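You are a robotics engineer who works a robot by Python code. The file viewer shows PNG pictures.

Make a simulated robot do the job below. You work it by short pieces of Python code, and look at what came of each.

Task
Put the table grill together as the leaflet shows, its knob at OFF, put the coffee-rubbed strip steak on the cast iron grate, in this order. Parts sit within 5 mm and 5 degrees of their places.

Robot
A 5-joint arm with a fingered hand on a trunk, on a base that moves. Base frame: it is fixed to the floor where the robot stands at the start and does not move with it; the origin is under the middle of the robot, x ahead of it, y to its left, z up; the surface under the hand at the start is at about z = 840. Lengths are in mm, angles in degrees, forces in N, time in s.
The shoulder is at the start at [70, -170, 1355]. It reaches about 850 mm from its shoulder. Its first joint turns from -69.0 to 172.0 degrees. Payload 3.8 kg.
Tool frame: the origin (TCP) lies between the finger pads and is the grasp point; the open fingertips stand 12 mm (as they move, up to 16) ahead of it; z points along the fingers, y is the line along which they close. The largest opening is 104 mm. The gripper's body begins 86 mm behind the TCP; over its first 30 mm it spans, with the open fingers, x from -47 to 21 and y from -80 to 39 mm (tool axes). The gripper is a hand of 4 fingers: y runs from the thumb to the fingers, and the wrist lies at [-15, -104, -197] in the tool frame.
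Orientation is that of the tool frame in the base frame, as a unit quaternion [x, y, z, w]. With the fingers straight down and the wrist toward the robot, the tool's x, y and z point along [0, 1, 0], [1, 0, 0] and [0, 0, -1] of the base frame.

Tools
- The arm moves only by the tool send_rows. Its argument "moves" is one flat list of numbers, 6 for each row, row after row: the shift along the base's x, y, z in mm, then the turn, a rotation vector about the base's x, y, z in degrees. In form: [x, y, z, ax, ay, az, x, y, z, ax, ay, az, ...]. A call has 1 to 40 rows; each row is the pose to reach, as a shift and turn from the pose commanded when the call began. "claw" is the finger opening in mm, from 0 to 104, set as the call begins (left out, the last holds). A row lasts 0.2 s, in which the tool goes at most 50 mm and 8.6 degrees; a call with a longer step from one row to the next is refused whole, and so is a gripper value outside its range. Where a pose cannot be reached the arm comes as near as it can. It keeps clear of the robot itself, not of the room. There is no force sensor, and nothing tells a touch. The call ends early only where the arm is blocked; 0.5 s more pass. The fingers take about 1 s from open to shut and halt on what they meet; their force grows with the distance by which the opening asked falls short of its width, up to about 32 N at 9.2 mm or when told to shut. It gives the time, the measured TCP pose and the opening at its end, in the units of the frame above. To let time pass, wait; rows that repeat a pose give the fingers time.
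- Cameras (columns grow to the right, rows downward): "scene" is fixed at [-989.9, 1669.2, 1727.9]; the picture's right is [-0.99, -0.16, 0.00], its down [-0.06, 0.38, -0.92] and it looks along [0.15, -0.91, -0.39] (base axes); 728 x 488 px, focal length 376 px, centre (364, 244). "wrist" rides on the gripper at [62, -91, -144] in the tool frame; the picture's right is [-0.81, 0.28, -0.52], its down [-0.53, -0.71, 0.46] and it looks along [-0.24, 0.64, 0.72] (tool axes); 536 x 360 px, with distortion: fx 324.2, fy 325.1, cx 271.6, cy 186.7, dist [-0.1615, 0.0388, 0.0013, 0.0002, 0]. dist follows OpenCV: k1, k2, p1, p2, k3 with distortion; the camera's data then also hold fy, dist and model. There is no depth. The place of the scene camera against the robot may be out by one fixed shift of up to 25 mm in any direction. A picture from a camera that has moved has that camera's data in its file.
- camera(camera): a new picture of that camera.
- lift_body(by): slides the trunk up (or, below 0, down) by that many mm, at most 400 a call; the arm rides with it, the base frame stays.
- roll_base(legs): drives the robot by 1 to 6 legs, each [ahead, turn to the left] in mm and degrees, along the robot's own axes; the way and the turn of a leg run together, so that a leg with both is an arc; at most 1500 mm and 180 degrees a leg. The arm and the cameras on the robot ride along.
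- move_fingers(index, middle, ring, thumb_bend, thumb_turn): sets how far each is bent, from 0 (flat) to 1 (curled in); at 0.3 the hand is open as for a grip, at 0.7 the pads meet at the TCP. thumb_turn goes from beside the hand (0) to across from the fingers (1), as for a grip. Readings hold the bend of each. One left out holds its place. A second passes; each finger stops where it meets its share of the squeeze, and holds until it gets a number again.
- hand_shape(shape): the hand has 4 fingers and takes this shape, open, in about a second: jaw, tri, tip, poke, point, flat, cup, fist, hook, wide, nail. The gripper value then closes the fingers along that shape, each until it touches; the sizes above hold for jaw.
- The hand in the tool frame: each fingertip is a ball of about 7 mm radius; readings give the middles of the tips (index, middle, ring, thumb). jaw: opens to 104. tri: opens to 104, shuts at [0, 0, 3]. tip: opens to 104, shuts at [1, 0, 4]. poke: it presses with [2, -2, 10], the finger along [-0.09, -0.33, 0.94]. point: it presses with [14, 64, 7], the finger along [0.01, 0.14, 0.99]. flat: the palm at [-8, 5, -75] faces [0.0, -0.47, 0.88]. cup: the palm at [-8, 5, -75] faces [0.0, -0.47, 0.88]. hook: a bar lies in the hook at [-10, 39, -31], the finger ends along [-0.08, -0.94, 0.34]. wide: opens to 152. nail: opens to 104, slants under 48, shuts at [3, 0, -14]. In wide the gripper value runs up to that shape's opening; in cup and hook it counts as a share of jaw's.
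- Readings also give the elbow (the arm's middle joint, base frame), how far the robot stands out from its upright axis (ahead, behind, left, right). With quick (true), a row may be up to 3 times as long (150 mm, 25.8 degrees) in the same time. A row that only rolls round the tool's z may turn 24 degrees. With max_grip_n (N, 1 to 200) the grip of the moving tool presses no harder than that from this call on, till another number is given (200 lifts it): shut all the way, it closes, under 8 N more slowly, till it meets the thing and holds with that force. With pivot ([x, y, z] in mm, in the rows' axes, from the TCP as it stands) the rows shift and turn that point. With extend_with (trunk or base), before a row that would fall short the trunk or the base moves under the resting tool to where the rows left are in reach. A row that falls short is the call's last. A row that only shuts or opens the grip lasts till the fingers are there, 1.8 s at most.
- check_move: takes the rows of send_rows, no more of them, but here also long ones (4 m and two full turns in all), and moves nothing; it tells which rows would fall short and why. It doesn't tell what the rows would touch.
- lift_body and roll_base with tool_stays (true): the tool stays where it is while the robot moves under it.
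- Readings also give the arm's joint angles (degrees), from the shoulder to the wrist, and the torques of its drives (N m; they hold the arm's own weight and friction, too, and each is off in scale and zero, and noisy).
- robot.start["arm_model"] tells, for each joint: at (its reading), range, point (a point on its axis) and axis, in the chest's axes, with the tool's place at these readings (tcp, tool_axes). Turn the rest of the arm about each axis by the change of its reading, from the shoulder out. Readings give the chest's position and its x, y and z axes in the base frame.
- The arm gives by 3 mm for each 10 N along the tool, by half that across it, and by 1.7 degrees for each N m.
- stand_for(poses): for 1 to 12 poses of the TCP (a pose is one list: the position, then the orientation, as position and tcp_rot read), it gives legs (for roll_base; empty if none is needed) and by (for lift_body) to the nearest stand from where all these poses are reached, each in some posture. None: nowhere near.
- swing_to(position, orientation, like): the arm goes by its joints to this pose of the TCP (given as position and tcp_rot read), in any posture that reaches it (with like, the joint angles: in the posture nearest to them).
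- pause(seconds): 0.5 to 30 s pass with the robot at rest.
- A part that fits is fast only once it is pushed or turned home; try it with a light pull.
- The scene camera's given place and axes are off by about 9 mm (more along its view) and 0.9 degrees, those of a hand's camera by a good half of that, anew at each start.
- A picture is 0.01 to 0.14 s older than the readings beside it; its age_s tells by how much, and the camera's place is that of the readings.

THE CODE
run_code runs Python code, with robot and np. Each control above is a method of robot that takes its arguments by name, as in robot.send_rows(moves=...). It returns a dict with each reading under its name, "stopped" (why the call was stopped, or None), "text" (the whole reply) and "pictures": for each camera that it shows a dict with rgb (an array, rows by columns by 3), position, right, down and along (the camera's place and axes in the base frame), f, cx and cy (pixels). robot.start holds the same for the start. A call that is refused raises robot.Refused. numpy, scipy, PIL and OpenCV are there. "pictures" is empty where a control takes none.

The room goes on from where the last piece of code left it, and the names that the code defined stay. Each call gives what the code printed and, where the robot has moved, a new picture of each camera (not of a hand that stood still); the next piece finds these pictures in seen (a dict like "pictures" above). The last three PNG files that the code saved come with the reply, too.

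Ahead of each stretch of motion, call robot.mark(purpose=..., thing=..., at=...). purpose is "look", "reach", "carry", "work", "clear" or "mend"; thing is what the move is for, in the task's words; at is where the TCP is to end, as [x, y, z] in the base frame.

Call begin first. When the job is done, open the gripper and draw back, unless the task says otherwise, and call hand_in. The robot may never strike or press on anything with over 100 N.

Request:
begin()

```text
The code runs in /workdir/runs/start0.
time_s: 0.0
position: [406.0, -260.6, 1027.4]
tcp_rot: [0.707, 0.707, 0.0, 0.001]
width: 103.6
shape: jaw
bend: [0.3, 0.3, 0.3, 0.3, 0.97]
fingertips: [[6.1, 57.9, 2.9], [-10.9, 58.8, 2.8], [-27.7, 59.4, 0.6], [-0.4, -59.8, 2.1]]
joint angles: [-53.0, 135.4, 0.0, 137.4, 0.0, -47.4, 135.4]
joint torques: [9.92, 5.53, 0.09, 1.1, -0.05, -0.47, 0.03]
elbow: [286.2, -411.3, 1478.7]
trunk travel left (down, up): [-808.0, 132.0]
robot x, y, heading: [-3.0, -2.8, -0.3]
stands out: [483.0, 272.0, 309.0, 487.0]
chest position: [-0.3, -1.5, 1354.9]
chest axes: [[1.0, 0.0, -0.0001], [0.0, 1.0, 0.0002], [0.0001, -0.0002, 1.0]]
at 0 s; pictures: scene, wrist
```

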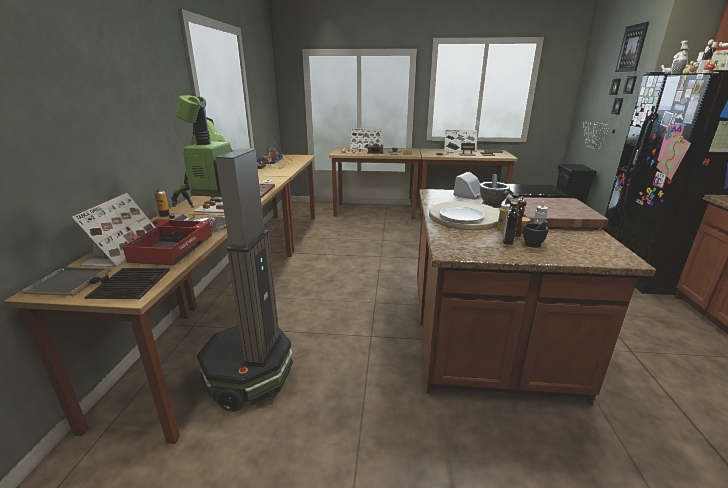

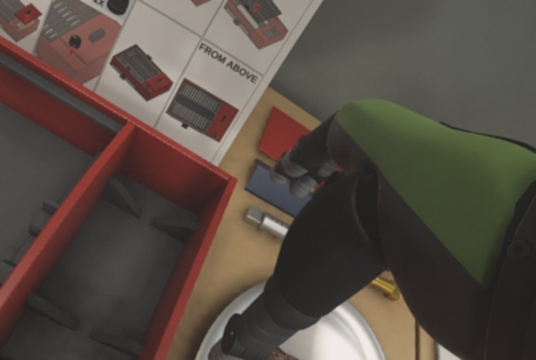

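```python
from PIL import Image
import json
print(robot.start.keys())
for k,v in robot.start.items():
    if k not in('pictures',): print(k, v)
for c,p in robot.start['pictures'].items():
    print(c,{k:v for k,v in p.items() if k!='rgb'})
s=robot.start['pictures']['scene']['rgb']
Image.fromarray(s[130:330,0:300]).resize((1500,1000),Image.LANCZOS).save('a.png')
w=robot.start['pictures']['wrist']['rgb']
Image.fromarray(w).resize((1608,1080),Image.LANCZOS).save('b.png')
```

```text
dict_keys(['stopped', 'text', 'time_s', 'position', 'tcp_rot', 'width', 'shape', 'bend', 'fingertips', 'joint angles', 'joint torques', 'elbow', 'trunk travel left (down, up)', 'robot x, y, heading', 'stands out', 'chest position', 'chest axes', 'pictures', 'arm_model'])
stopped None
text time_s: 0.0
position: [406.0, -260.6, 1027.4]
tcp_rot: [0.707, 0.707, 0.0, 0.001]
width: 103.6
shape: jaw
bend: [0.3, 0.3, 0.3, 0.3, 0.97]
fingertips: [[6.1, 57.9, 2.9], [-10.9, 58.8, 2.8], [-27.7, 59.4, 0.6], [-0.4, -59.8, 2.1]]
joint angles: [-53.0, 135.4, 0.0, 137.4, 0.0, -47.4, 135.4]
joint torques: [9.92, 5.53, 0.09, 1.1, -0.05, -0.47, 0.03]
elbow: [286.2, -411.3, 1478.7]
trunk travel left (down, up): [-808.0, 132.0]
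robot x, y, heading: [-3.0, -2.8, -0.3]
stands out: [483.0, 272.0, 309.0, 487.0]
chest position: [-0.3, -1.5, 1354.9]
chest axes: [[1.0, 0.0, -0.0001], [0.0, 1.0, 0.0002], [0.0001, -0.0002, 1.0]]
time_s 0.0
position [406.0, -260.6, 1027.4]
tcp_rot [0.707, 0.707, 0.0, 0.001]
width 103.6
shape jaw
bend [0.3, 0.3, 0.3, 0.3, 0.97]
fingertips [[6.1, 57.9, 2.9], [-10.9, 58.8, 2.8], [-27.7, 59.4, 0.6], [-0.4, -59.8, 2.1]]
joint angles [-53.0, 135.4, 0.0, 137.4, 0.0, -47.4, 135.4]
joint torques [9.92, 5.53, 0.09, 1.1, -0.05, -0.47, 0.03]
elbow [286.2, -411.3, 1478.7]
trunk travel left (down, up) [-808.0, 132.0]
robot x, y, heading [-3.0, -2.8, -0.3]
stands out [483.0, 272.0, 309.0, 487.0]
chest position [-0.3, -1.5, 1354.9]
chest axes [[1.0, 0.0, -0.0001], [0.0, 1.0, 0.0002], [0.0001, -0.0002, 1.0]]
arm_model {'at': [-53.0, 135.42, 0.0, 137.37, 0.0, -47.37, 135.42], 'range': [[-66.0, 170.0], [-23.0, 147.0], [0.0, 0.0], [2.0, 144.0], [0.0, 0.0], [-115.0, 115.0], [-172.0, 172.0]], 'point': [[69.9, -100.1, 0.1], [69.9, -169.3, 0.1], [127.9, -240.8, 43.8], [280.9, -407.6, 122.0], [304.5, -374.9, 35.5], [302.4, -275.3, -129.6], [335.5, -275.4, -173.5]], 'axis': [[0.0, -1.0, 0.0002], [-0.6018, 0.0002, 0.7987], [0.0, 0.0, 0.0], [0.5606, 0.7123, 0.4223], [0.0, 0.0, 0.0], [0.5606, 0.7123, 0.4223], [0.6018, -0.0002, -0.7986]], 'slides': [False, False, False, False, False, False, False], 'tcp': [406.8, -260.4, -326.8], 'tool_axes': [[0.0, 1.0, -0.0002], [1.0, 0.0, 0.0], [0.0, -0.0002, -1.0]]}
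scene {'position': array([-989.9, 1669.2, 1727.9]), 'right': array([-0.9865, -0.1635,  0.    ]), 'down': array([-0.0637,  0.3845, -0.9209]), 'along': array([ 0.1506, -0.9085, -0.3898]), 'f': 375.8, 'cx': 364.0, 'cy': 244.0, 'age_s': 0.033}
wrist {'position': array([ 314.4, -199. , 1170.9]), 'right': array([ 0.2757, -0.8104,  0.517 ]), 'down': array([-0.7129, -0.5332, -0.4555]), 'along': array([ 0.6448, -0.243 , -0.7247]), 'f': 324.2, 'cx': 271.6, 'cy': 186.7, 'fy': 325.1, 'dist': array([-0.1615,  0.0388,  0.0013,  0.0002,  0.    ]), 'model': 'radial', 'age_s': 0.02}
at 0 s; pictures: a.png, b.png
```

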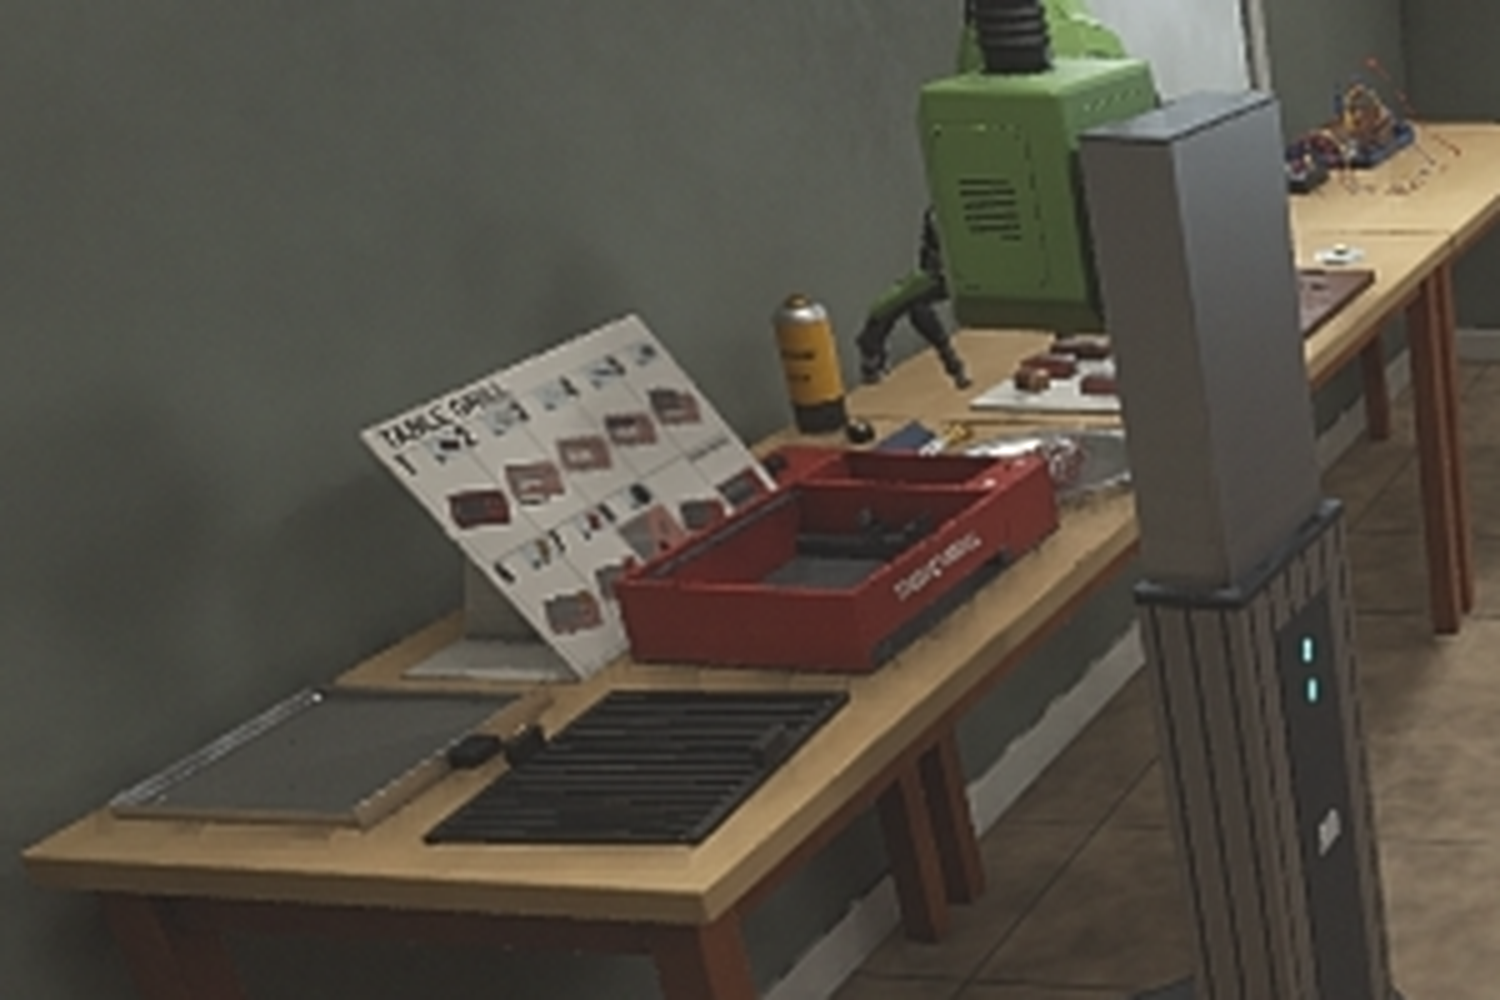

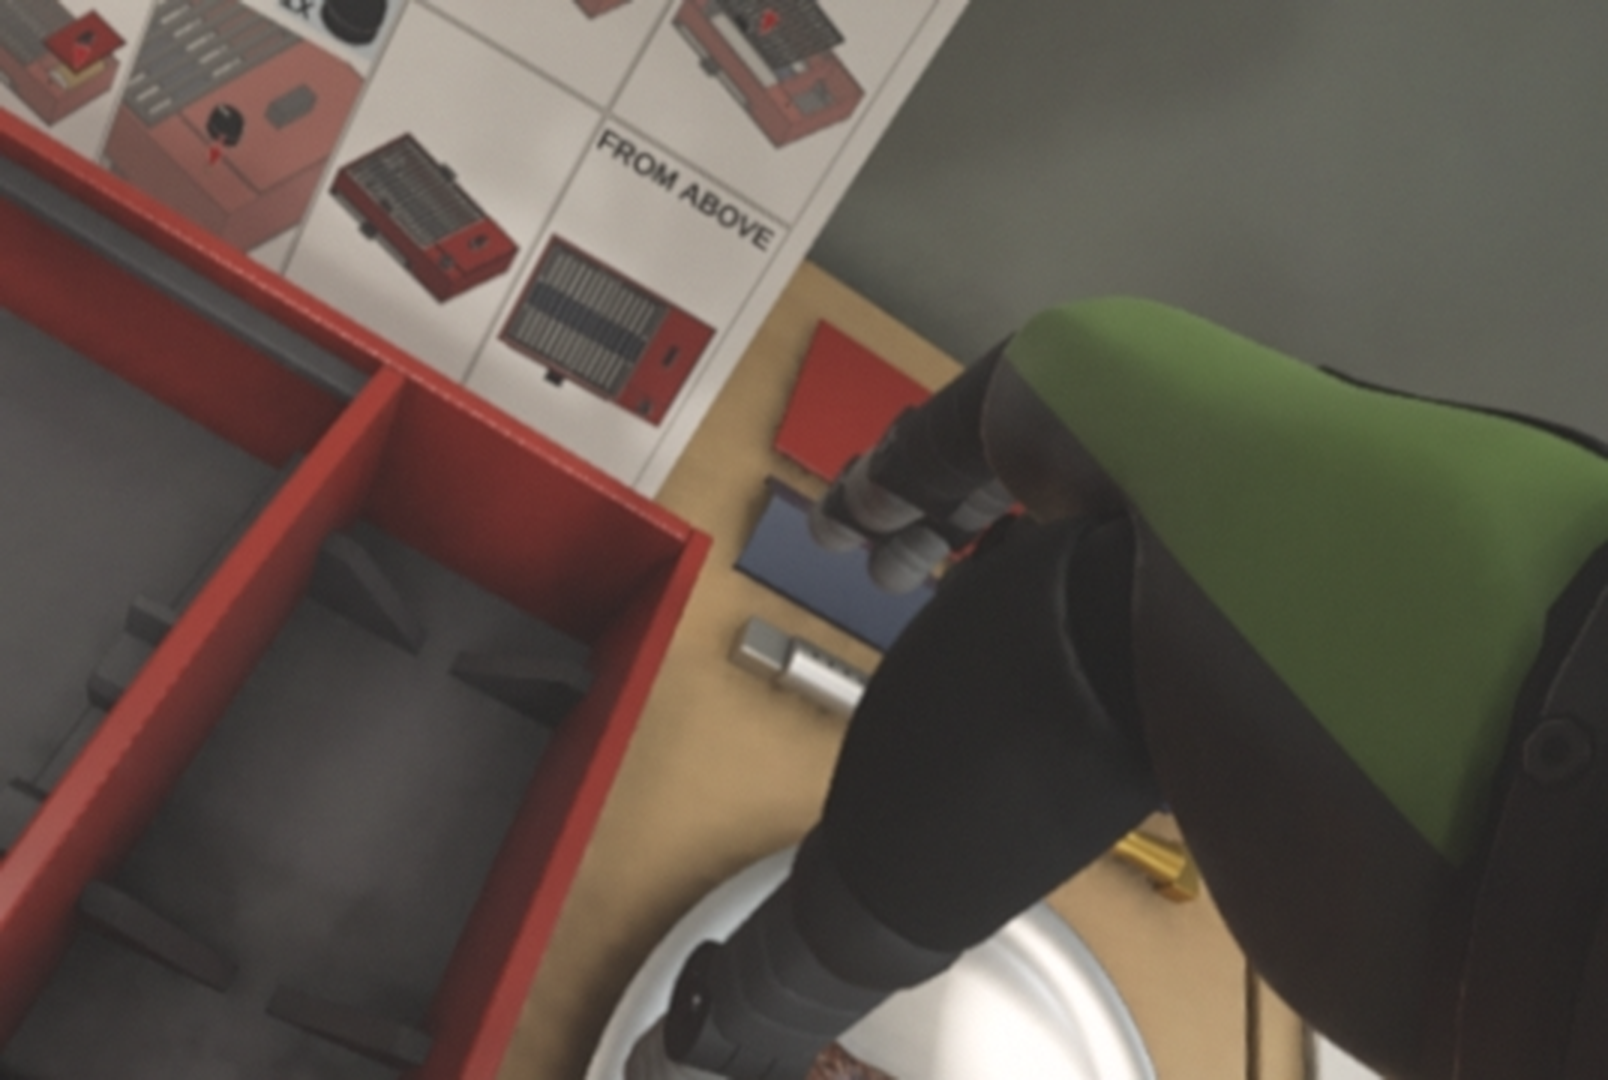

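```python
import cv2
from scipy.spatial.transform import Rotation as Rot
np.set_printoptions(precision=1,suppress=True,linewidth=160)
def K_(p): return np.array([[p['f'],0,p['cx']],[0,p.get('fy',p['f']),p['cy']],[0,0,1.]])
def ray(p,u,v):
    if 'dist' in p:
        x,y=cv2.undistortPointsIter(np.array([[[u,v]]],float),K_(p),np.array(p['dist'],float),None,None,(3,100,1e-10))[0,0]
    else: x,y=(u-p['cx'])/p['f'],(v-p['cy'])/p['f']
    d=np.array(p['right'])*x+np.array(p['down'])*y+np.array(p['along'])
    return np.array(p['position'],float),d/np.linalg.norm(d)
def onz(p,u,v,z):
    o,d=ray(p,u,v); return o+d*(z-o[2])/d[2]
def proj(p,X):
    X=np.atleast_2d(np.array(X,float))-p['position']
    c=np.stack([X@p['right'],X@p['down'],X@p['along']],1)
    uv,_=cv2.projectPoints(c,np.zeros(3),np.zeros(3),K_(p),np.array(p.get('dist',np.zeros(5)),float))
    return uv[:,0]
def tri(obs):
    A=np.zeros((3,3));b=np.zeros(3)
    for p,u,v in obs:
        o,d=ray(p,u,v);M=np.eye(3)-np.outer(d,d);A+=M;b+=M@o
    X=np.linalg.solve(A,b)
    return X,[np.round(proj(p,X)[0]-[u,v],1).tolist() for p,u,v in obs]
S0=robot.start['pictures']['scene'];W0=robot.start['pictures']['wrist']
def sc(x,y,z): return onz(S0,x/5-.4,y/5+130-.4,z)
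for n,(x,y,z) in dict(tabA=(25,850,840),tabB=(708,890,840),tray1=(105,808,850),tray2=(360,818,850),tray3=(320,690,850),tray4=(545,693,850),trayh=(475,750,850),g1=(425,840,845),g2=(715,840,845),g3=(848,693,845),g4=(612,692,845),body1=(635,660,845),body2=(875,668,845),body3=(1058,525,845),can=(820,430,840),knob=(860,435,845),leafb=(583,680,840),plate=(1060,465,850),board=(1050,390,845)).items(): print(n,sc(x,y,z))
print(tri([(S0,1045/5-.4,458/5+130-.4),(S0,1045/5-.4,458/5+130-.3)])) if 0 else None
print(tri([(S0,785/5-.4,447/5+130-.4),(W0,708/3,538/3)]))
for n,(x,y,z) in dict(corner=(708,538,930),div=(400,368,930),lid=(820,320,845),blue=(770,480,845),burner=(750,640,850),gold=(1180,880,850),plate=(880,1050,850),leaf=(650,495,860)).items(): print(n,onz(W0,x/3,y/3,z))
```

```text
tabA [840.8 495.7 840. ]
tabB [189.3 454.5 840. ]
tray1 [823.4 434.7 850. ]
tray2 [575.1 411.9 850. ]
tray3 [844.2 191.1 850. ]
tray4 [607.  158.9 850. ]
trayh [577.6 280.  850. ]
g1 [492.4 428.9 845. ]
g2 [234.5 386.2 845. ]
g3 [303.4  98.5 845. ]
g4 [548.7 136.7 845. ]
body1 [582.1  63.8 845. ]
body2 [312.7  39.3 845. ]
body3 [ 342.  -380.9  845. ]
can [ 899.8 -688.8  840. ]
knob [ 816.9 -664.4  845. ]
leafb [609.4 107.7 840. ]
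plate [ 452.5 -579.4  850. ]
board [ 661.  -911.2  845. ]
(array([ 527.6, -221. ,  975.1]), [[8.0, 3.1], [7.8, -50.6]])
corner [ 511.4 -243.3  930. ]
div [ 501.6 -136.   930. ]
lid [ 755.5 -260.4  845. ]
blue [ 631.  -273.1  845. ]
burner [ 543.2 -292.7  850. ]
gold [ 555.5 -550.1  850. ]
plate [ 415.2 -399.3  850. ]
leaf [ 571.  -226.5  860. ]
at 0 s; pictures: none, as the robot has not moved
```

```python
from scipy.optimize import least_squares
AM=robot.start['arm_model']
JI=[0,1,3,5,6]
q0=np.array(AM['at'])[JI]; QR=np.array(AM['range'])[JI]
PT=np.array(AM['point'])[JI]; AX=np.array(AM['axis'])[JI]; AX/=np.linalg.norm(AX,axis=1)[:,None]
TC=np.array(AM['tcp']); TA=np.array(AM['tool_axes']).T
def fk(q,full=False):
    R=np.eye(3);t=np.zeros(3);pts=[]
    for i in range(5):
        pts.append(R@PT[i]+t)
        Ri=Rot.from_rotvec(AX[i]*np.radians(q[i]-q0[i])).as_matrix()
        t=t+R@(PT[i]-Ri@PT[i]);R=R@Ri
    return (R@TC+t,R@TA,pts) if full else (R@TC+t,R@TA)
def Rz(a): return Rot.from_euler('z',a,degrees=True).as_matrix()
def Ry(a): return Rot.from_euler('y',a,degrees=True).as_matrix()
def Rx(a): return Rot.from_euler('x',a,degrees=True).as_matrix()
RD=np.array([[0,1,0],[1,0,0],[0,0,-1.]]).T
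def ik(P,R,base=(0,0,0),seed=None,h0=1355):
    Rb=Rz(base[2]);b=np.array([base[0],base[1],0.])
    def f(x):
        p,r=fk(x[:5]);p=Rb@p+b+[0,0,x[5]]
        return np.r_[p-P,Rot.from_matrix((Rb@r)@R.T).as_rotvec()*300]
    x0=np.r_[q0 if seed is None else seed[:5],h0 if seed is None else seed[5]]
    lo=np.r_[QR[:,0],547];hi=np.r_[QR[:,1],1487]
    r=least_squares(f,np.clip(x0,lo+.01,hi-.01),bounds=(lo,hi))
    return r.x,np.linalg.norm(r.fun)
for P in [(406,-260,1027),(406,0,1100),(406,100,1100),(350,100,1100),(406,200,1100),(550,-350,900),(700,-400,900),(400,0,900),(300,0,900)]:
    for yaw in (-45,-20,0,20,45,90):
        x,e=ik(np.array(P),Rz(yaw)@RD);print(P,yaw,x,round(e,1))
print(robot.check_move(moves=[0,100,30,0,0,0, 0,260,70,0,0,0, 0,360,70,0,0,0])['text'])
```

```text
(406, -260, 1027) -45 [ -66.   134.8  138.6  -68.1  172.  1390.7] 87.8
(406, -260, 1027) -20 [ -66.   146.3  135.3  -61.   163.4 1396. ] 20.9
(406, -260, 1027) 0 [ -53.   135.4  137.5  -47.5  135.4 1353.6] 0.0
(406, -260, 1027) 20 [ -46.8  123.2  133.   -28.8  107.8 1348.6] 0.0
(406, -260, 1027) 45 [ -45.4  121.2  124.2   -4.3   86.4 1349.4] 0.0
(406, -260, 1027) 90 [ -43.6  133.9  110.    36.6   60.2 1299.4] 0.0
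(406, 0, 1100) -45 [ -52.   145.4  144.   -49.   172.  1404.4] 258.1
(406, 0, 1100) -20 [ -37.4  147.   144.   -33.3  168.  1338.1] 209.8
(406, 0, 1100) 0 [ -19.8  147.   144.   -16.3  156.  1255.3] 181.6
(406, 0, 1100) 20 [  -5.   147.   144.    -1.5  145.9 1190.5] 157.1
(406, 0, 1100) 45 [  -0.6  144.6  144.     8.1  127.4 1181.4] 148.3
(406, 0, 1100) 90 [ -12.6  134.   143.4   19.    79.8 1243.6] 167.9
(406, 100, 1100) -45 [ -44.2  147.   144.   -38.1  172.  1371.4] 338.3
(406, 100, 1100) -20 [ -23.1  147.   144.   -17.8  172.  1267.5] 292.0
(406, 100, 1100) 0 [  -4.6  147.   144.    -2.5  163.  1181.3] 265.6
(406, 100, 1100) 20 [   4.2  147.   144.     6.3  151.8 1149.1] 247.0
(406, 100, 1100) 45 [   4.1  141.2  144.    12.3  130.1 1159.3] 241.6
(406, 100, 1100) 90 [  -9.1  129.6  144.    21.5   82.  1225.6] 253.2
(350, 100, 1100) -45 [ -50.7  145.7  144.   -39.2  172.  1405.7] 338.8
(350, 100, 1100) -20 [ -26.6  147.   144.   -16.3  172.  1289. ] 296.1
(350, 100, 1100) 0 [   7.6  147.   144.     9.9  168.5 1130.1] 265.7
(350, 100, 1100) 20 [  14.6  147.   144.    16.6  156.9 1110.5] 241.9
(350, 100, 1100) 45 [  12.8  142.6  144.    20.9  136.  1127.4] 232.6
(350, 100, 1100) 90 [  -7.4  130.1  144.    26.3   84.5 1217.6] 238.0
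(406, 200, 1100) -45 [ -36.6  147.   144.   -28.3  172.  1336.8] 422.2
(406, 200, 1100) -20 [ -13.6  147.   144.    -8.5  172.  1221.8] 377.5
(406, 200, 1100) 0 [   4.3  147.   144.     5.3  168.5 1141.2] 353.8
(406, 200, 1100) 20 [   9.9  147.   144.    11.   156.3 1125.4] 340.4
(406, 200, 1100) 45 [   7.3  137.7  144.    15.2  132.3 1143.1] 336.4
(406, 200, 1100) 90 [  -6.6  125.5  144.    23.7   84.  1210.9] 344.0
(550, -350, 900) -45 [ -66.   138.8  105.1  -35.   172.  1279.7] 96.5
(550, -350, 900) -20 [ -66.   146.3  100.9  -26.8  163.3 1274. ] 20.0
(550, -350, 900) 0 [ -53.   140.2  102.8  -12.8  140.2 1205.5] 0.0
(550, -350, 900) 20 [ -42.6  134.9   98.8    8.1  120.  1140.4] 0.0
(550, -350, 900) 45 [-29.4 138.8  83.2  47.1 107.7 984.1] 0.0
(550, -350, 900) 90 [ -36.7  141.7   74.7   72.1   67.5 1004.6] 52.8
(700, -400, 900) -45 [ -66.   146.4   71.    -1.1  172.  1191.7] 124.7
(700, -400, 900) -20 [ -60.5  147.    69.1    8.7  164.  1142.8] 53.2
(700, -400, 900) 0 [ -49.7  147.    66.1   24.6  147.6 1041.8] 36.0
(700, -400, 900) 20 [-42.4 147.   63.4  38.5 132.  972.3] 58.4
(700, -400, 900) 45 [-39.7 147.   62.4  50.3 110.9 955.6] 104.8
(700, -400, 900) 90 [ -47.3  147.    56.2   72.3   64.8 1004.9] 157.6
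(400, 0, 900) -45 [ -52.7  145.3  144.   -49.1  172.  1208. ] 257.7
(400, 0, 900) -20 [ -38.1  147.   144.   -33.5  167.9 1142. ] 209.9
(400, 0, 900) 0 [ -19.8  147.   144.   -15.9  156.  1056.2] 181.8
(400, 0, 900) 20 [ -4.2 147.  144.   -0.6 146.2 987.4] 156.5
(400, 0, 900) 45 [  0.2 144.8 144.    9.1 127.9 978.3] 146.6
(400, 0, 900) 90 [ -12.5  134.   144.    18.7   79.9 1044. ] 165.1
(300, 0, 900) -45 [ -64.1  142.3  144.   -51.7  172.  1264.1] 260.2
(300, 0, 900) -20 [ -53.1  147.   144.   -39.5  167.  1218.9] 224.0
(300, 0, 900) 0 [ -29.8  147.   144.   -16.   153.9 1112.9] 203.8
(300, 0, 900) 20 [ 24.1 147.  144.   25.5 159.9 881.7] 158.2
(300, 0, 900) 45 [ 21.9 147.  144.   29.5 140.4 901.9] 133.4
(300, 0, 900) 90 [  -5.3  135.3  144.    30.6   86.9 1012.2] 136.1
would fall short: row 1, 2, 3 (row 1: joint 2 at its end (1 is at the shoulder); short by 76.0 mm and 0.0 degrees; no clear posture reaches the last pose from here; with extend_with the robot looks for a place from which the rows are in reach)
fingertips at the last pose, as now bent (base frame): [[465.0, 105.0, 1095.0], [466.0, 88.0, 1094.0], [466.0, 71.0, 1098.0], [348.0, 99.0, 1096.0]]
at 0 s; pictures: scene, wrist
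```

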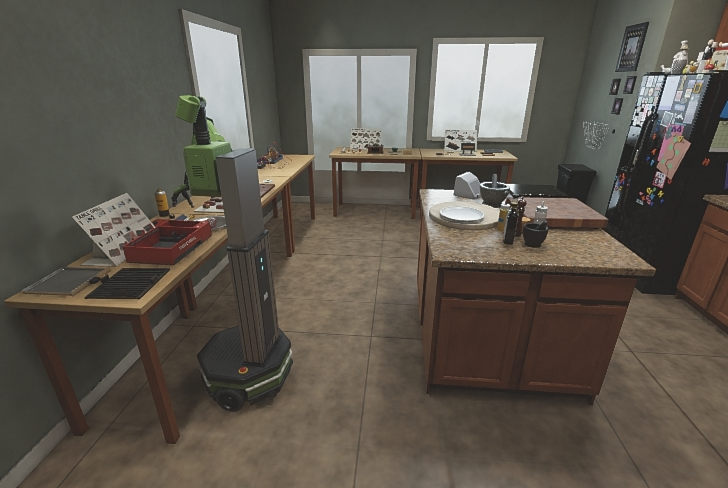

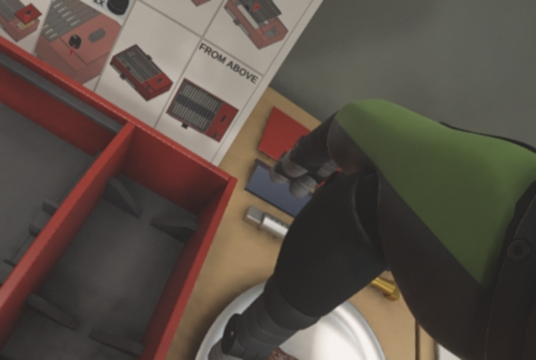

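```python
import time
def ikm(P,R,base=(0,0,0),n=6,rng=np.random.default_rng(0)):
    out=[]
    for k in range(n):
        s=None if k==0 else np.r_[rng.uniform(QR[:,0],QR[:,1]),rng.uniform(900,1400)]
        x,e=ik(P,R,base,s)
        if e<1 and not any(np.abs(x-o).max()<2 for o in out): out.append(x)
    return out
# sample the joint space with tool z down: solve for j1,j6,j7 from j2,j4 ...
t=time.time()
xs=np.arange(150,801,50);ys=np.arange(-50,-801,-50)
for yaw in (-30,0,30,60,90,120):
    print('yaw',yaw,'  x:',' '.join('%4d'%x for x in xs))
    for y in ys:
        row=[];s=None
        for x in xs:
            r,e=ik(np.array([x,y,900.]),Rz(yaw)@RD,seed=s)
            if e<1: s=r
            row.append('%4d'%r[5] if e<1 else '   .')
        print('%10d '%y,' '.join(row))
    if time.time()-t>100: break
print(time.time()-t)
```

```text
.    .    .    .    .    .
      -250     .    .    .    .    .    .    .    .    .    .    .    .    .    .
      -300     .    .    .    .    .    .    .    .    .    .    .    .    .    .
      -350     .    .    . 1291    .    .    .    .    .    .    .    .    .    .
      -400     .    .    . 1343 1316    .    .    .    .    .    .    .    .    .
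      -450     .    .    . 1375 1335 1327    .    .    .    .    .    .    .    .
      -500     .    . 1464 1389 1349 1330    .    .    .    .    .    .    .    .
      -550     .    . 1443 1391 1354 1329 1312    .    .    .    .    .    .    .
      -600     . 1468 1424 1382 1348 1320 1296    .    .    .    .    .    .    .
      -650  1466 1435 1399 1364 1331 1301 1271    .    .    .    .    .    .    .
      -700  1420 1395 1366 1334 1301 1267 1229    .    .    .    .    .    .    .
      -750  1363 1343 1317 1286 1250 1208 1147    .    .    .    .    .    .    .
      -800  1279 1264 1238 1200 1142    .    .    .    .    .    .    .    .    .
yaw 0   x:  150  200  250  300  350  400  450  500  550  600  650  700  750  800
       -50     .    .    .    .    .    .    .    .    .    .    .    .    .    .
      -100     . 1405    .    .    .    .    .    .    .    .    .    .    .    .
      -150  1486 1392 1481    .    .    .    .    .    .    .    .    .  856    .
      -200  1486 1399    .    .    .    .    .    .    .    .    .    .    .    .
      -250     . 1427    .    .    .    .    .    .    .    .    .    .    .    .
      -300     . 1449 1372 1303 1268 1251 1237 1221    .    .    .    .    .    .
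      -350     . 1463 1408 1352 1310 1280 1256 1233 1205 1169    .    .    .    .
      -400     . 1470 1426 1380 1338 1303 1272 1242 1207 1165 1105    .    .    .
      -450     . 1470 1433 1393 1354 1317 1282 1245 1204 1153 1078    .    .    .
      -500     . 1463 1431 1395 1358 1320 1282 1240 1192 1130 1014    .    .    .
      -550  1472 1449 1420 1387 1351 1313 1271 1224 1166 1081    .    .    .    .
      -600  1446 1425 1399 1368 1333 1293 1247 1192 1115    .    .    .    .    .
      -650  1409 1391 1366 1336 1300 1256 1202 1127    .    .    .    .    .    .
      -700  1356 1340 1317 1285 1245 1191 1103    .    .    .    .    .    .    .
      -750  1271 1258 1232 1192 1117    .    .    .    .    .    .    .    .    .
      -800     .    .    .    .    .    .    .    .    .    .    .    .    .    .
yaw 30   x:  150  200  250  300  350  400  450  500  550  600  650  700  750  800
       -50     .    .    .    .    .    .    .    .    .    .    .    .    .    .
      -100     .    .    .    .    .    .    .    .    .    .    .    .    .    .
      -150     .    .    .    .    .    .    .    .    .    .    .    .    .    .
      -200     .    .    .    .    . 1157 1097    .    .    .    .    .    .    .
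      -250     . 1351 1319 1286 1254 1219 1173 1106    .    .    .    .    .    .
      -300     . 1390 1361 1330 1296 1259 1216 1158 1065    .    .    .    .    .
      -350     . 1412 1387 1357 1324 1286 1242 1186 1104    .    .    .    .    .
      -400  1443 1424 1400 1372 1339 1301 1255 1198 1117    .    .    .    .    .
      -450  1443 1426 1403 1376 1343 1304 1257 1197 1109    .    .    .    .    .
      -500  1434 1418 1396 1369 1336 1296 1246 1179 1071    .    .    .    .    .
      -550  1416 1400 1379 1352 1317 1274 1218 1138    .    .    .    .    .    .
      -600  1386 1371 1349 1321 1283 1234 1164    .    .    .    .    .    .    .
      -650  1340 1325 1302 1270 1225 1156    .    .    .    .    .    .    .    .
      -700  1262 1246 1217 1168    .    .    .    .    .    .    .    .    .    .
      -750     .    .    .    .    .    .    .    .    .    .    .    .    .    .
      -800     .    .    .    .    .    .    .    .    .    .    .    .    .    .
yaw 60   x:  150  200  250  300  350  400  450  500  550  600  650  700  750  800
       -50     .    .    .    .    .    .    .    .    .    .    .    .    .    .
      -100     .    .    .    .    .    .    .    .    .    .    .    .    .    .
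      -150     .    .    .    . 1068    .    .    .    .    .    .    .    .    .
      -200     .    . 1276 1247 1205 1136    .    .    .    .    .    .    .    .
      -250     .    . 1324 1297 1260 1210 1127    .    .    .    .    .    .    .
      -300     .    . 1354 1328 1294 1248 1183 1050    .    .    .    .    .    .
      -350     .    .    . 1346 1313 1269 1209 1109    .    .    .    .    .    .
      -400     .    .    . 1353 1320 1276 1217 1122    .    .    .    .    .    .
      -450     .    .    . 1350 1316 1271 1209 1105    .    .    .    .    .    .
      -500     .    .    . 1336 1300 1251 1181 1018    .    .    .    .    .    .
      -550     .    .    . 1309 1269 1212 1118    .    .    .    .    .    .    .
      -600     .    .    . 1264 1214 1129    .    .    .    .    .    .    .    .
      -650     .    . 1227 1175    .    .    .    .    .    .    .    .    .    .
      -700     .    .    .    .    .    .    .    .    .    .    .    .    .    .
      -750     .    .    .    .    .    .    .    .    .    .    .    .    .    .
      -800     .    .    .    .    .    .    .    .    .    .    .    .    .    .
yaw 90   x:  150  200  250  300  350  400  450  500  550  600  650  700  750  800
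       -50     .    .    .    .    .    .    .    .    .    .    .    .    .    .
      -100     .    .    .    .    .    .    .    .    .    .    .    .    .    .
      -150     .    .    . 1112    .    .    .    .    .    .    .    .    .    .
      -200     .    . 1276 1238 1173    .    .    .    .    .    .    .    .    .
      -250     .    .    . 1290 1245 1169    .    .    .    .    .    .    .    .
      -300     .    .    . 1321 1281 1223 1114    .    .    .    .    .    .    .
      -350     .    .    .    . 1300 1247 1162    .    .    .    .    .    .    .
      -400     .    .    .    . 1305 1254 1174    .    .    .    .    .    .    .
      -450     .    .    .    .    . 1245 1161    .    .    .    .    .    .    .
      -500     .    .    .    .    . 1219 1112    .    .    .    .    .    .    .
      -550     .    .    .    .    . 1161    .    .    .    .    .    .    .    .
      -600     .    .    .    .    .    .    .    .    .    .    .    .    .    .
      -650     .    .    .    .    .    .    .    .    .    .    .    .    .    .
      -700     .    .    .    .    .    .    .    .    .    .    .    .    .    .
      -750     .    .    .    .    .    .    .    .    .    .    .    .    .    .
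      -800     .    .    .    .    .    .    .    .    .    .    .    .    .    .
yaw 120   x:  150  200  250  300  350  400  450  500  550  600  650  700  750  800
       -50     .    .    .    .    .    .    .    .    .    .    .    .    .    .
      -100     .    .    .    .    .    .    .    .    .    .    .    .    .    .
      -150     .    .    .    .    .    .    .    .    .    .    .    .    .    .
      -200     .    . 1268 1215    .    .    .    .    .    .    .    .    .    .
      -250     .    .    . 1293 1239 1134    .    .    .    .    .    .    .    .
      -300     .    .    .    .    . 1228 1092    .    .    .    .    .    .    .
      -350     .    .    .    .    .    . 1179    .    .    .    .    .    .    .
      -400     .    .    .    .    .    . 1200    .    .    .    .    .    .    .
      -450     .    .    .    .    .    .    .    .    .    .    .    .    .    .
      -500     .    .    .    .    .    .    .    .    .    .    .    .    .    .
      -550     .    .    .    .    .    .    .    .    .    .    .    .    .    .
      -600     .    .    .    .    .    .    .    .    .    .    .    .    .    .
      -650     .    .    .    .    .    .    .    .    .    .    .    .    .    .
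      -700     .    .    .    .    .    .    .    .    .    .    .    .    .    .
      -750     .    .    .    .    .    .    .    .    .    .    .    .    .    .
      -800     .    .    .    .    .    .    .    .    .    .    .    .    .    .
48.4453558921814
at 0 s; pictures: none, as the robot has not moved
```

```python
def TR(r): return np.array(r['position'],float),Rot.from_quat(r['tcp_rot']).as_matrix()
P,R=TR(robot.start)
tips=np.array(robot.start['fingertips'])@R.T+P
uv=proj(S0,tips);print(tips,(uv+.4-[0,130])*5)
im=Image.fromarray(S0['rgb'][170:230,150:230]).resize((1280,960),Image.BICUBIC)
a=np.array(im)
for u,v in uv: cv2.circle(a,(int((u-150+.5)*16),int((v-170+.5)*16)),5,(255,0,0),-1)
Image.fromarray(a).save('a.png')
Image.fromarray(S0['rgb'][280:460,0:320]).resize((1600,900),Image.BICUBIC).save('b.png')
print(onz(S0,172,442,0),onz(S0,80,434,0),onz(S0,187,317,0),onz(S0,193,310,0),onz(S0,290,257,0))
```

```text
[[ 463.9 -254.5 1024.6]
 [ 464.8 -271.5 1024.7]
 [ 465.4 -288.3 1026.9]
 [ 346.2 -261.  1025.2]] [[883.1 417.2]
 [891.2 412.7]
 [898.9 406.6]
 [976.8 420.1]]
[236.5 440.2   0. ] [755.2 476.3   0. ] [ 841.8 -630.3    0. ] [ 853.2 -732.4    0. ] [  414.2 -1867.3     0. ]
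at 0 s; pictures: a.png, b.png
```

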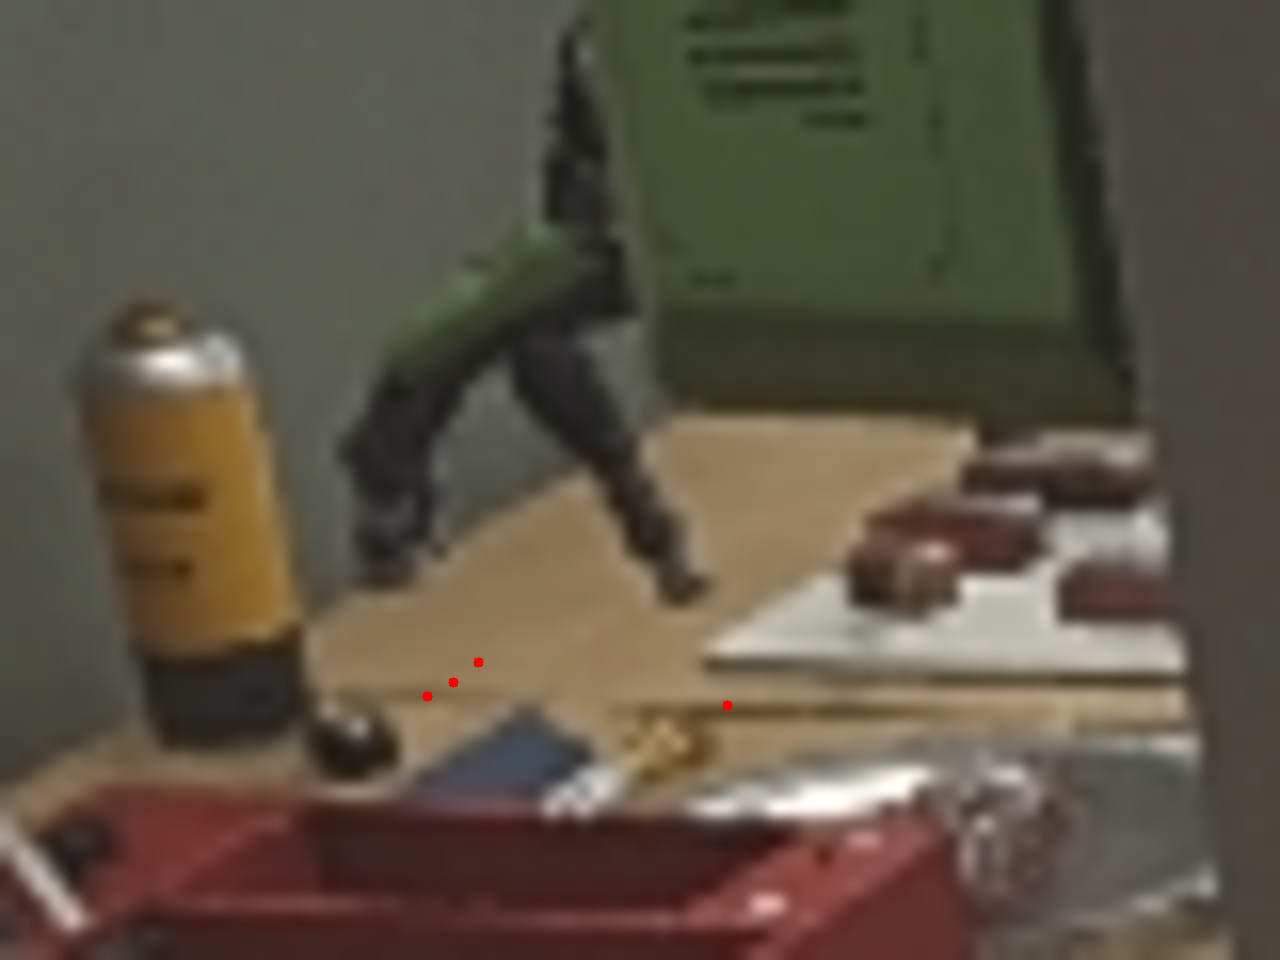

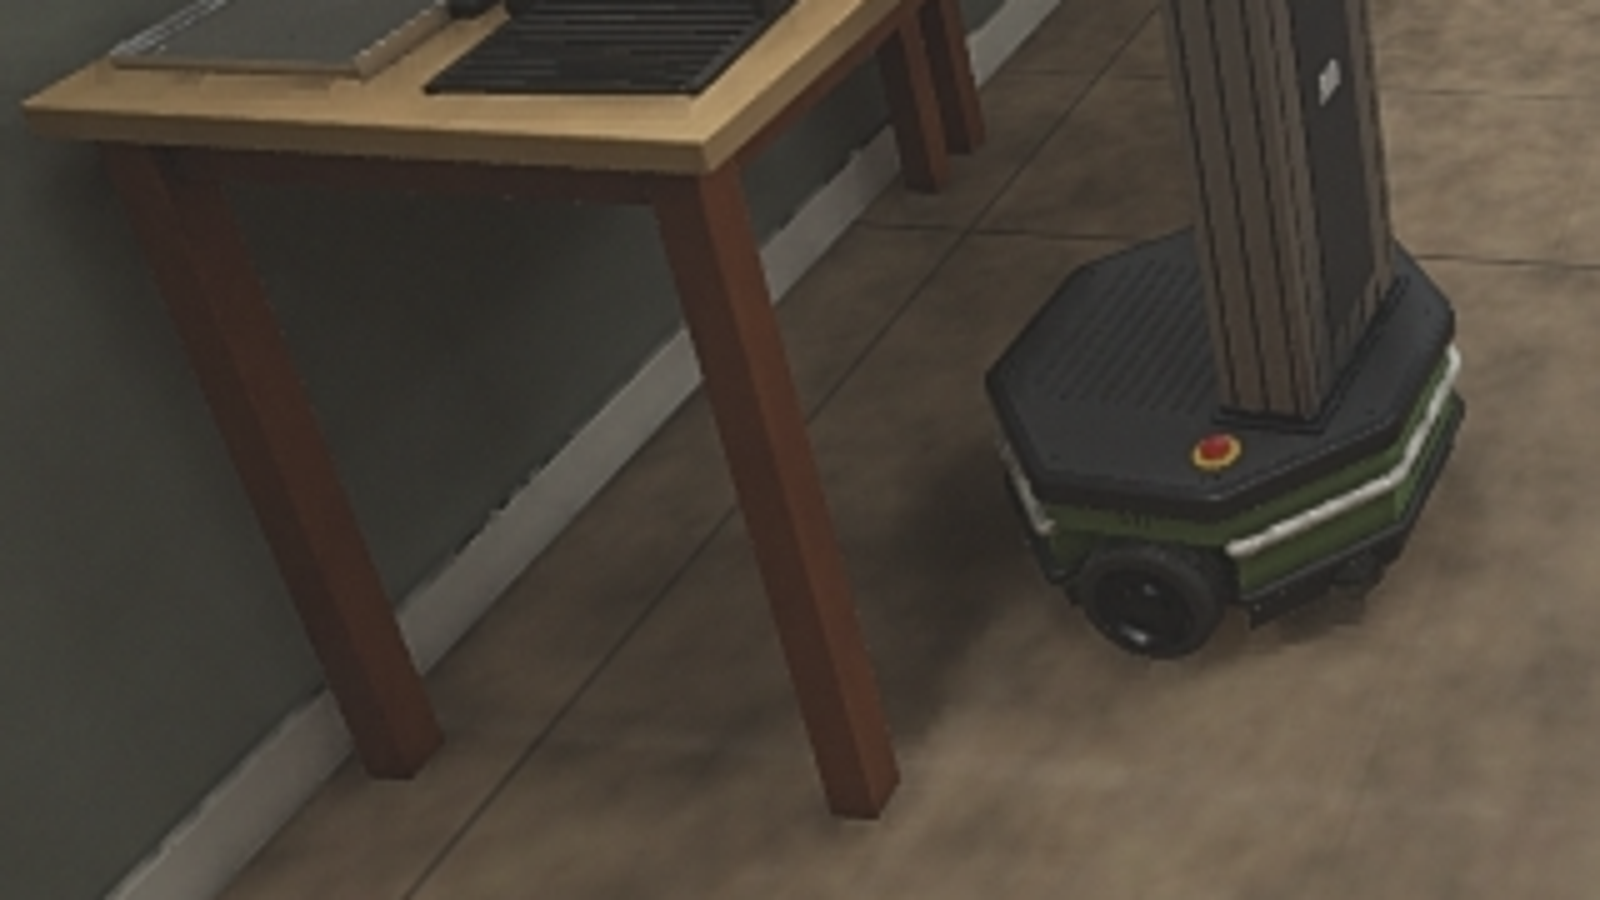

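```python
def rotcam(p,rv,dp=(0,0,0)):
    q=dict(p);M=Rot.from_rotvec(rv).as_matrix()
    for k in('right','down','along'): q[k]=M@np.array(p[k])
    q['position']=np.array(p['position'])+dp
    return q
ob=np.array([[385/16+149.5,572/16+169.5],[683/16+149.5,588/16+169.5]])
def f(x): return np.r_[(proj(rotcam(S0,x[:3],x[3:]),tips[[0,3]])-ob).ravel()/.5,x[:3]/.012,x[3:]/12]
r=least_squares(f,np.zeros(6),x_scale=[.01]*3+[10]*3);scx=r.x;print(np.degrees(r.x[:3]),r.x[3:],r.fun)
S=rotcam(S0,scx[:3],scx[3:])
def sc(x,y,z): return onz(S,x/5-.4,y/5+130-.4,z)
for n,(x,y,z) in dict(tabA=(25,850,840),tabB=(708,890,840),tabC=(1135,492,840),tabD=(1500,180,840),tray1=(105,808,850),tray2=(360,818,850),tray3=(320,690,850),tray4=(545,693,850),trayh=(475,750,850),g1=(425,840,845),g2=(715,840,845),g3=(848,693,845),g4=(612,692,845),body1=(635,660,845),body2=(875,668,845),body3=(1058,525,845),can=(820,430,840),knob=(860,435,845),leafb=(583,680,840),plate=(1060,465,850),board=(1050,390,845)).items(): print(n,sc(x,y,z))
print(tri([(S,785/5-.4,447/5+130-.4),(W0,708/3,538/3)]))
print(onz(S,172,442,0),onz(S,80,434,0),onz(S,187,317,0),onz(S,193,310,0),onz(S,290,257,0))
def ony(p,u,v,y):
    o,d=ray(p,u,v); return o+d*(y-o[1])/d[1]
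yl=sc(583,680,840)[1]
print(ony(S,360/5,433/5+130,yl))
```

```text
[ 0.7  0.6 -0.1] [-2.3  1.1 -5.8] [-0.2  0.3  0.3 -0.2  1.   0.9 -0.1 -0.2  0.1 -0.5]
tabA [748.4 554.6 840. ]
tabB [133.  507.7 840. ]
tabC [ 232.2 -404.1  840. ]
tabD [  372.6 -2306.4   840. ]
tray1 [729.9 497.3 850. ]
tray2 [496.5 472.7 850. ]
tray3 [743.4 269.3 850. ]
tray4 [521.1 235.5 850. ]
trayh [496.1 348.6 850. ]
g1 [419.2 487.5 845. ]
g2 [174.6 443.8 845. ]
g3 [234.8 173.6 845. ]
g4 [466.3 213.5 845. ]
body1 [496.  145.8 845. ]
body2 [242.6 118.3 845. ]
body3 [ 262.6 -272.7  845. ]
can [ 774.7 -543.7  840. ]
knob [ 698.3 -522.8  845. ]
leafb [522.9 187.  840. ]
plate [ 361.8 -452.9  850. ]
board [ 548.9 -752.1  845. ]
(array([ 548.9, -235.1,  926.8]), [[5.1, 2.1], [4.7, -27.9]])
[190. 483.   0.] [693.8 521.   -0. ] [ 762.6 -543.5    0. ] [ 772.1 -640.9    0. ] [  338.2 -1723.9     0. ]
[ 692.6  187.  1093. ]
at 0 s; pictures: none, as the robot has not moved
```

```python
P,R=TR(robot.start)
CP=R.T@(W0['position']-P);CR=R.T@np.array([W0['right'],W0['down'],W0['along']]).T
print(CP,np.round(CR,3).tolist())
def camat(P,R):
    c=dict(W0);M=R@CR;c['position']=P+R@CP;c['right'],c['down'],c['along']=M.T;return c
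mask=np.zeros((360,536),np.uint8)
cv2.fillPoly(mask,[np.array([(268,170),(335,110),(375,97),(536,150),(536,360),(430,360),(385,270),(280,360),(205,360),(230,315),(275,275),(290,210)])],1)
BL=np.array([523,187,850.]);BR=np.array([566,-226,850.]);UP=np.array([170,18,245.])
G=np.array([BL+(BR-BL)*a+UP*b for a in np.linspace(0.02,.98,11) for b in np.linspace(.15,.95,7)])
def vis(c,G):
    uv=proj(c,G);z=(G-c['position'])@c['along'];rr=np.linalg.norm(G-c['position'],axis=1)
    ok=(z/rr>.6)&(uv[:,0]>0)&(uv[:,0]<535)&(uv[:,1]>0)&(uv[:,1]<359)
    ok[ok]=mask[uv[ok,1].astype(int),uv[ok,0].astype(int)]==0
    return ok
for dz in (0,60,120):
  for th in (15,20,25,30,35,40,45,50,55):
    c=camat(Rz(th)@P+[0,0,dz],Rz(th)@R);ok=vis(c,G)
    print(dz,th,round(ok.mean(),2),ok.reshape(11,7).sum(1))
```

```text
[  61.4  -91.4 -143.7] [[-0.811, -0.533, -0.242], [0.276, -0.714, 0.644], [-0.515, 0.455, 0.726]]
0 15 0.51 [1 2 3 3 4 5 6 7 4 3 1]
0 20 0.53 [2 3 4 5 6 7 7 4 2 1 0]
0 25 0.51 [3 4 5 6 7 7 4 1 0 0 2]
0 30 0.49 [5 6 7 7 4 3 0 0 3 3 0]
0 35 0.38 [6 7 7 3 2 0 0 3 1 0 0]
0 40 0.25 [7 5 3 1 0 1 2 0 0 0 0]
0 45 0.14 [4 3 1 0 2 1 0 0 0 0 0]
0 50 0.05 [1 0 0 3 0 0 0 0 0 0 0]
0 55 0.05 [0 1 3 0 0 0 0 0 0 0 0]
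60 15 0.68 [3 4 4 5 6 7 7 7 5 3 1]
60 20 0.61 [4 5 5 6 7 7 7 4 2 0 0]
60 25 0.62 [5 6 7 7 7 7 3 2 0 0 4]
60 30 0.53 [6 7 7 7 3 3 2 0 1 3 2]
60 35 0.43 [7 7 7 3 2 0 0 4 2 1 0]
60 40 0.25 [7 3 3 2 0 0 3 1 0 0 0]
60 45 0.16 [3 3 2 0 2 2 0 0 0 0 0]
60 50 0.09 [2 1 0 3 1 0 0 0 0 0 0]
60 55 0.05 [0 1 3 0 0 0 0 0 0 0 0]
120 15 0.79 [4 5 6 7 7 7 7 7 6 3 2]
120 20 0.71 [5 6 7 7 7 7 7 4 3 2 0]
120 25 0.66 [7 7 7 7 7 7 4 3 0 0 2]
120 30 0.6 [7 7 7 7 4 4 3 0 0 4 3]
120 35 0.47 [7 7 6 4 4 2 0 2 3 1 0]
120 40 0.31 [7 4 4 3 0 0 4 2 0 0 0]
120 45 0.22 [4 4 3 0 2 4 0 0 0 0 0]
120 50 0.14 [3 2 0 3 3 0 0 0 0 0 0]
120 55 0.09 [1 1 4 1 0 0 0 0 0 0 0]
at 0 s; pictures: none, as the robot has not moved
```

```python
dist_in=cv2.distanceTransform((1-np.pad(mask,1,constant_values=1)).astype(np.uint8),cv2.DIST_L2,5)[1:-1,1:-1]
big=np.pad((1-mask).astype(np.uint8),600)
sd=cv2.distanceTransform(1-big,cv2.DIST_L2,5)-cv2.distanceTransform(big,cv2.DIST_L2,5)
from scipy.ndimage import map_coordinates
G2=np.array([BL+(BR-BL)*a+UP*b for a in np.linspace(0.02,.98,6) for b in np.linspace(.15,.9,4)])
def pose(x,th,b=(0,0)):
    p,r=fk(x[:5]);return Rz(th)@p+[b[0],b[1],x[5]],Rz(th)@r
for th in (0,15,25,35,45):
    def f(x):
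        p,r=pose(x,th);c=camat(p,r);uv=proj(c,G2)
        s=map_coordinates(sd,[uv[:,1]+600,uv[:,0]+600],order=1,mode='nearest')
        d=np.linalg.norm(G2-c['position'],axis=1).mean()
        return np.r_[np.maximum(s+5,0)*.5,(x[:5]-q0)*.2,(x[5]-1355)*.05,(d-300)*.15,max(0,1030-p[2])]
    r=least_squares(f,np.r_[q0,1400],bounds=(np.r_[QR[:,0]+2,1000],np.r_[QR[:,1]-2,1480]),diff_step=1e-3)
    p,rr=pose(r.x,th);c=camat(p,rr)
    print(th,r.x,round(r.cost),p,np.round(rr[:,2],2).tolist(),c['position'],vis(c,G).mean(),proj(c,[BL,BR,BL+UP,BR+UP]).round().tolist())
```

```text
0 [ -28.1  129.5  124.3   -5.4  145.5 1249.3] 293 [ 488.  -224.1 1065.9] [0.03, 0.42, -0.91] [ 386.5 -234.4 1215.4] 0.922077922077922 [[-10.0, 199.0], [268.0, 295.0], [17.0, -20.0], [340.0, 42.0]]
15 [ -47.6  118.4  138.8  -50.5  143.5 1470.1] 450 [ 472.  -158.  1162.2] [0.09, 0.27, -0.96] [ 373.4 -128.2 1311.1] 0.8831168831168831 [[-14.0, 245.0], [265.0, 310.0], [7.0, 25.0], [328.0, 112.0]]
25 [ -39.8  102.7  127.6  -39.9  140.3 1382.1] 886 [ 561.4 -102.7 1085. ] [0.15, 0.44, -0.88] [ 451.3 -102.  1228.7] 0.6883116883116883 [[-5.0, 337.0], [356.0, 390.0], [-5.0, 65.0], [412.0, 115.0]]
35 [ -50.4  121.   141.9  -64.9  140.2 1478.2] 1189 [ 508.9  -13.1 1173.9] [0.15, 0.14, -0.98] [ 385.3    5.  1304.9] 0.6363636363636364 [[44.0, 267.0], [300.0, 425.0], [158.0, 70.0], [431.0, 257.0]]
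45 [ -54.   104.8  141.9  -75.2  116.8 1479.3] 1299 [ 505.    -9.5 1137.1] [0.2, -0.08, -0.98] [ 370.2   22.8 1253.6] 0.6753246753246753 [[21.0, 191.0], [245.0, 426.0], [209.0, 22.0], [421.0, 287.0]]
at 0 s; pictures: none, as the robot has not moved
```

```python
PICS={}
def keep(n,r):
    PICS[n]=dict(w=r['pictures'].get('wrist'),s=r['pictures'].get('scene'),r=r); return r
def brief(r):
    print({k:r.get(k) for k in ('stopped','time_s','position','tcp_rot','width','joint angles','robot x, y, heading','chest position')})
def up(p,name,box=None,k=3):
    a=p['rgb'] if isinstance(p,dict) else p
    if box: a=a[box[1]:box[3],box[0]:box[2]]
    Image.fromarray(a).resize((a.shape[1]*k,a.shape[0]*k),Image.BICUBIC).save(name)
PICS['0']=dict(w=W0,s=S0,r=robot.start)
robot.mark(purpose='look',thing='leaflet',at=[454,-162,1137])
r=robot.lift_body(by=110);brief(r)
r=keep('1',robot.roll_base(legs=[[0,13]]));brief(r)
print(r['pictures'].keys())
up(PICS['1']['w'],'a.png')
```

```text
{'stopped': None, 'time_s': 1.8, 'position': [406.6, -261.7, 1138.3], 'tcp_rot': [0.707, 0.707, 0.0, 0.001], 'width': 103.6, 'joint angles': [-52.9, 135.1, 0.0, 137.4, 0.0, -47.3, 135.2], 'robot x, y, heading': [-3.0, -2.8, -0.3], 'chest position': [1.4, -0.9, 1464.5]}
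{'stopped': None, 'time_s': 3.2, 'position': [454.7, -161.2, 1138.7], 'tcp_rot': [0.62, 0.784, 0.002, 0.0], 'width': 103.6, 'joint angles': [-52.8, 135.1, 0.0, 137.5, 0.0, -47.4, 135.1], 'robot x, y, heading': [1.8, -2.1, 13.3], 'chest position': [-0.5, -0.4, 1464.4]}
dict_keys([])
Traceback (most recent call last):
  File "code9", line 16, in <module>
    up(PICS['1']['w'],'a.png')
    ~~^^^^^^^^^^^^^^^^^^^^^^^^
  File "code9", line 10, in up
    Image.fromarray(a).resize((a.shape[1]*k,a.shape[0]*k),Image.BICUBIC).save(name)
    ~~~~~~~~~~~~~~~^^^
AttributeError: 'NoneType' object has no attribute '__array_interface__'
at 3 s; pictures: scene, wrist
```

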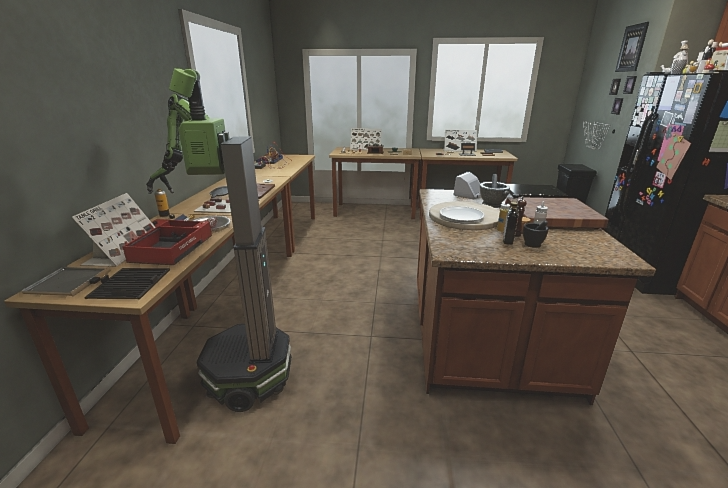

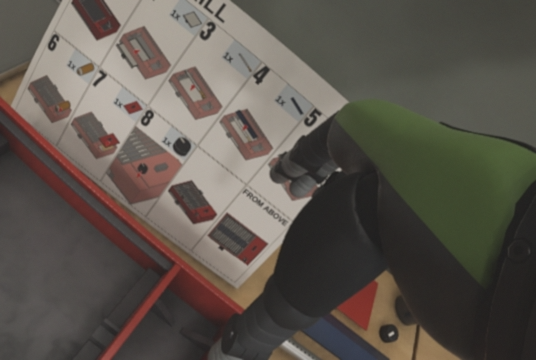

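```python
def snap(n,k=4,scene=True):
    ws=[robot.camera(camera='wrist') for i in range(k)]
    w=dict(ws[-1]['pictures']['wrist']);w['rgb']=np.mean([x['pictures']['wrist']['rgb'].astype(float) for x in ws],0).round().astype(np.uint8)
    s=None
    if scene:
        ss=[robot.camera(camera='scene') for i in range(k)]
        s=dict(ss[-1]['pictures']['scene']);s['rgb']=np.mean([x['pictures']['scene']['rgb'].astype(float) for x in ss],0).round().astype(np.uint8)
    PICS[n]=dict(w=w,s=s,r=ws[-1]);return w
w=snap('1',6);print(PICS['1']['r']['text'],{k:v for k,v in w.items() if k!='rgb'})
def ortho(p,O,U,V,nu,nv,gain=1.,sharp=0):
    uu,vv=np.meshgrid(np.arange(nu),np.arange(nv))
    X=np.array(O,float)+uu[...,None]*np.array(U,float)+vv[...,None]*np.array(V,float)-p['position']
    z=X@p['along'];x=X@p['right']/z;y=X@p['down']/z
    r2=x*x+y*y
    if 'dist' in p:
        k1,k2,p1,p2,k3=p['dist'];g=1+k1*r2+k2*r2*r2
        x,y=x*g+2*p1*x*y+p2*(r2+2*x*x),y*g+p1*(r2+2*y*y)+2*p2*x*y
    u=x*p['f']+p['cx'];v=y*p.get('fy',p['f'])+p['cy']
    u[(z<=0)|(r2>2.5)]=-100
    im=p['rgb'].astype(np.float32)
    if sharp: im=im+sharp*(im-cv2.GaussianBlur(im,(0,0),1.2))
    o=cv2.remap(im,u.astype(np.float32),v.astype(np.float32),cv2.INTER_CUBIC)
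    return np.clip(o*gain,0,255).astype(np.uint8)
U=(BR-BL)/np.linalg.norm(BR-BL);V=-UP/np.linalg.norm(UP)
Image.fromarray(ortho(w,BL+UP*1.1-U*20,U*.3,V*.3,1650,1150,1.4,1.2)).save('a.png')
up(PICS['1']['s'],'b.png',(60,150,300,310),6)
```

```text
taken {'position': array([ 351.9, -121.9, 1280.7]), 'right': array([ 0.5, -0.7,  0.5]), 'down': array([-0.6, -0.7, -0.5]), 'along': array([ 0.7, -0.1, -0.7]), 'f': 324.2, 'cx': 271.6, 'cy': 186.7, 'fy': 325.1, 'dist': array([-0.2,  0. ,  0. ,  0. ,  0. ]), 'model': 'radial', 'age_s': 0.045}
at 3 s; pictures: a.png, b.png
```

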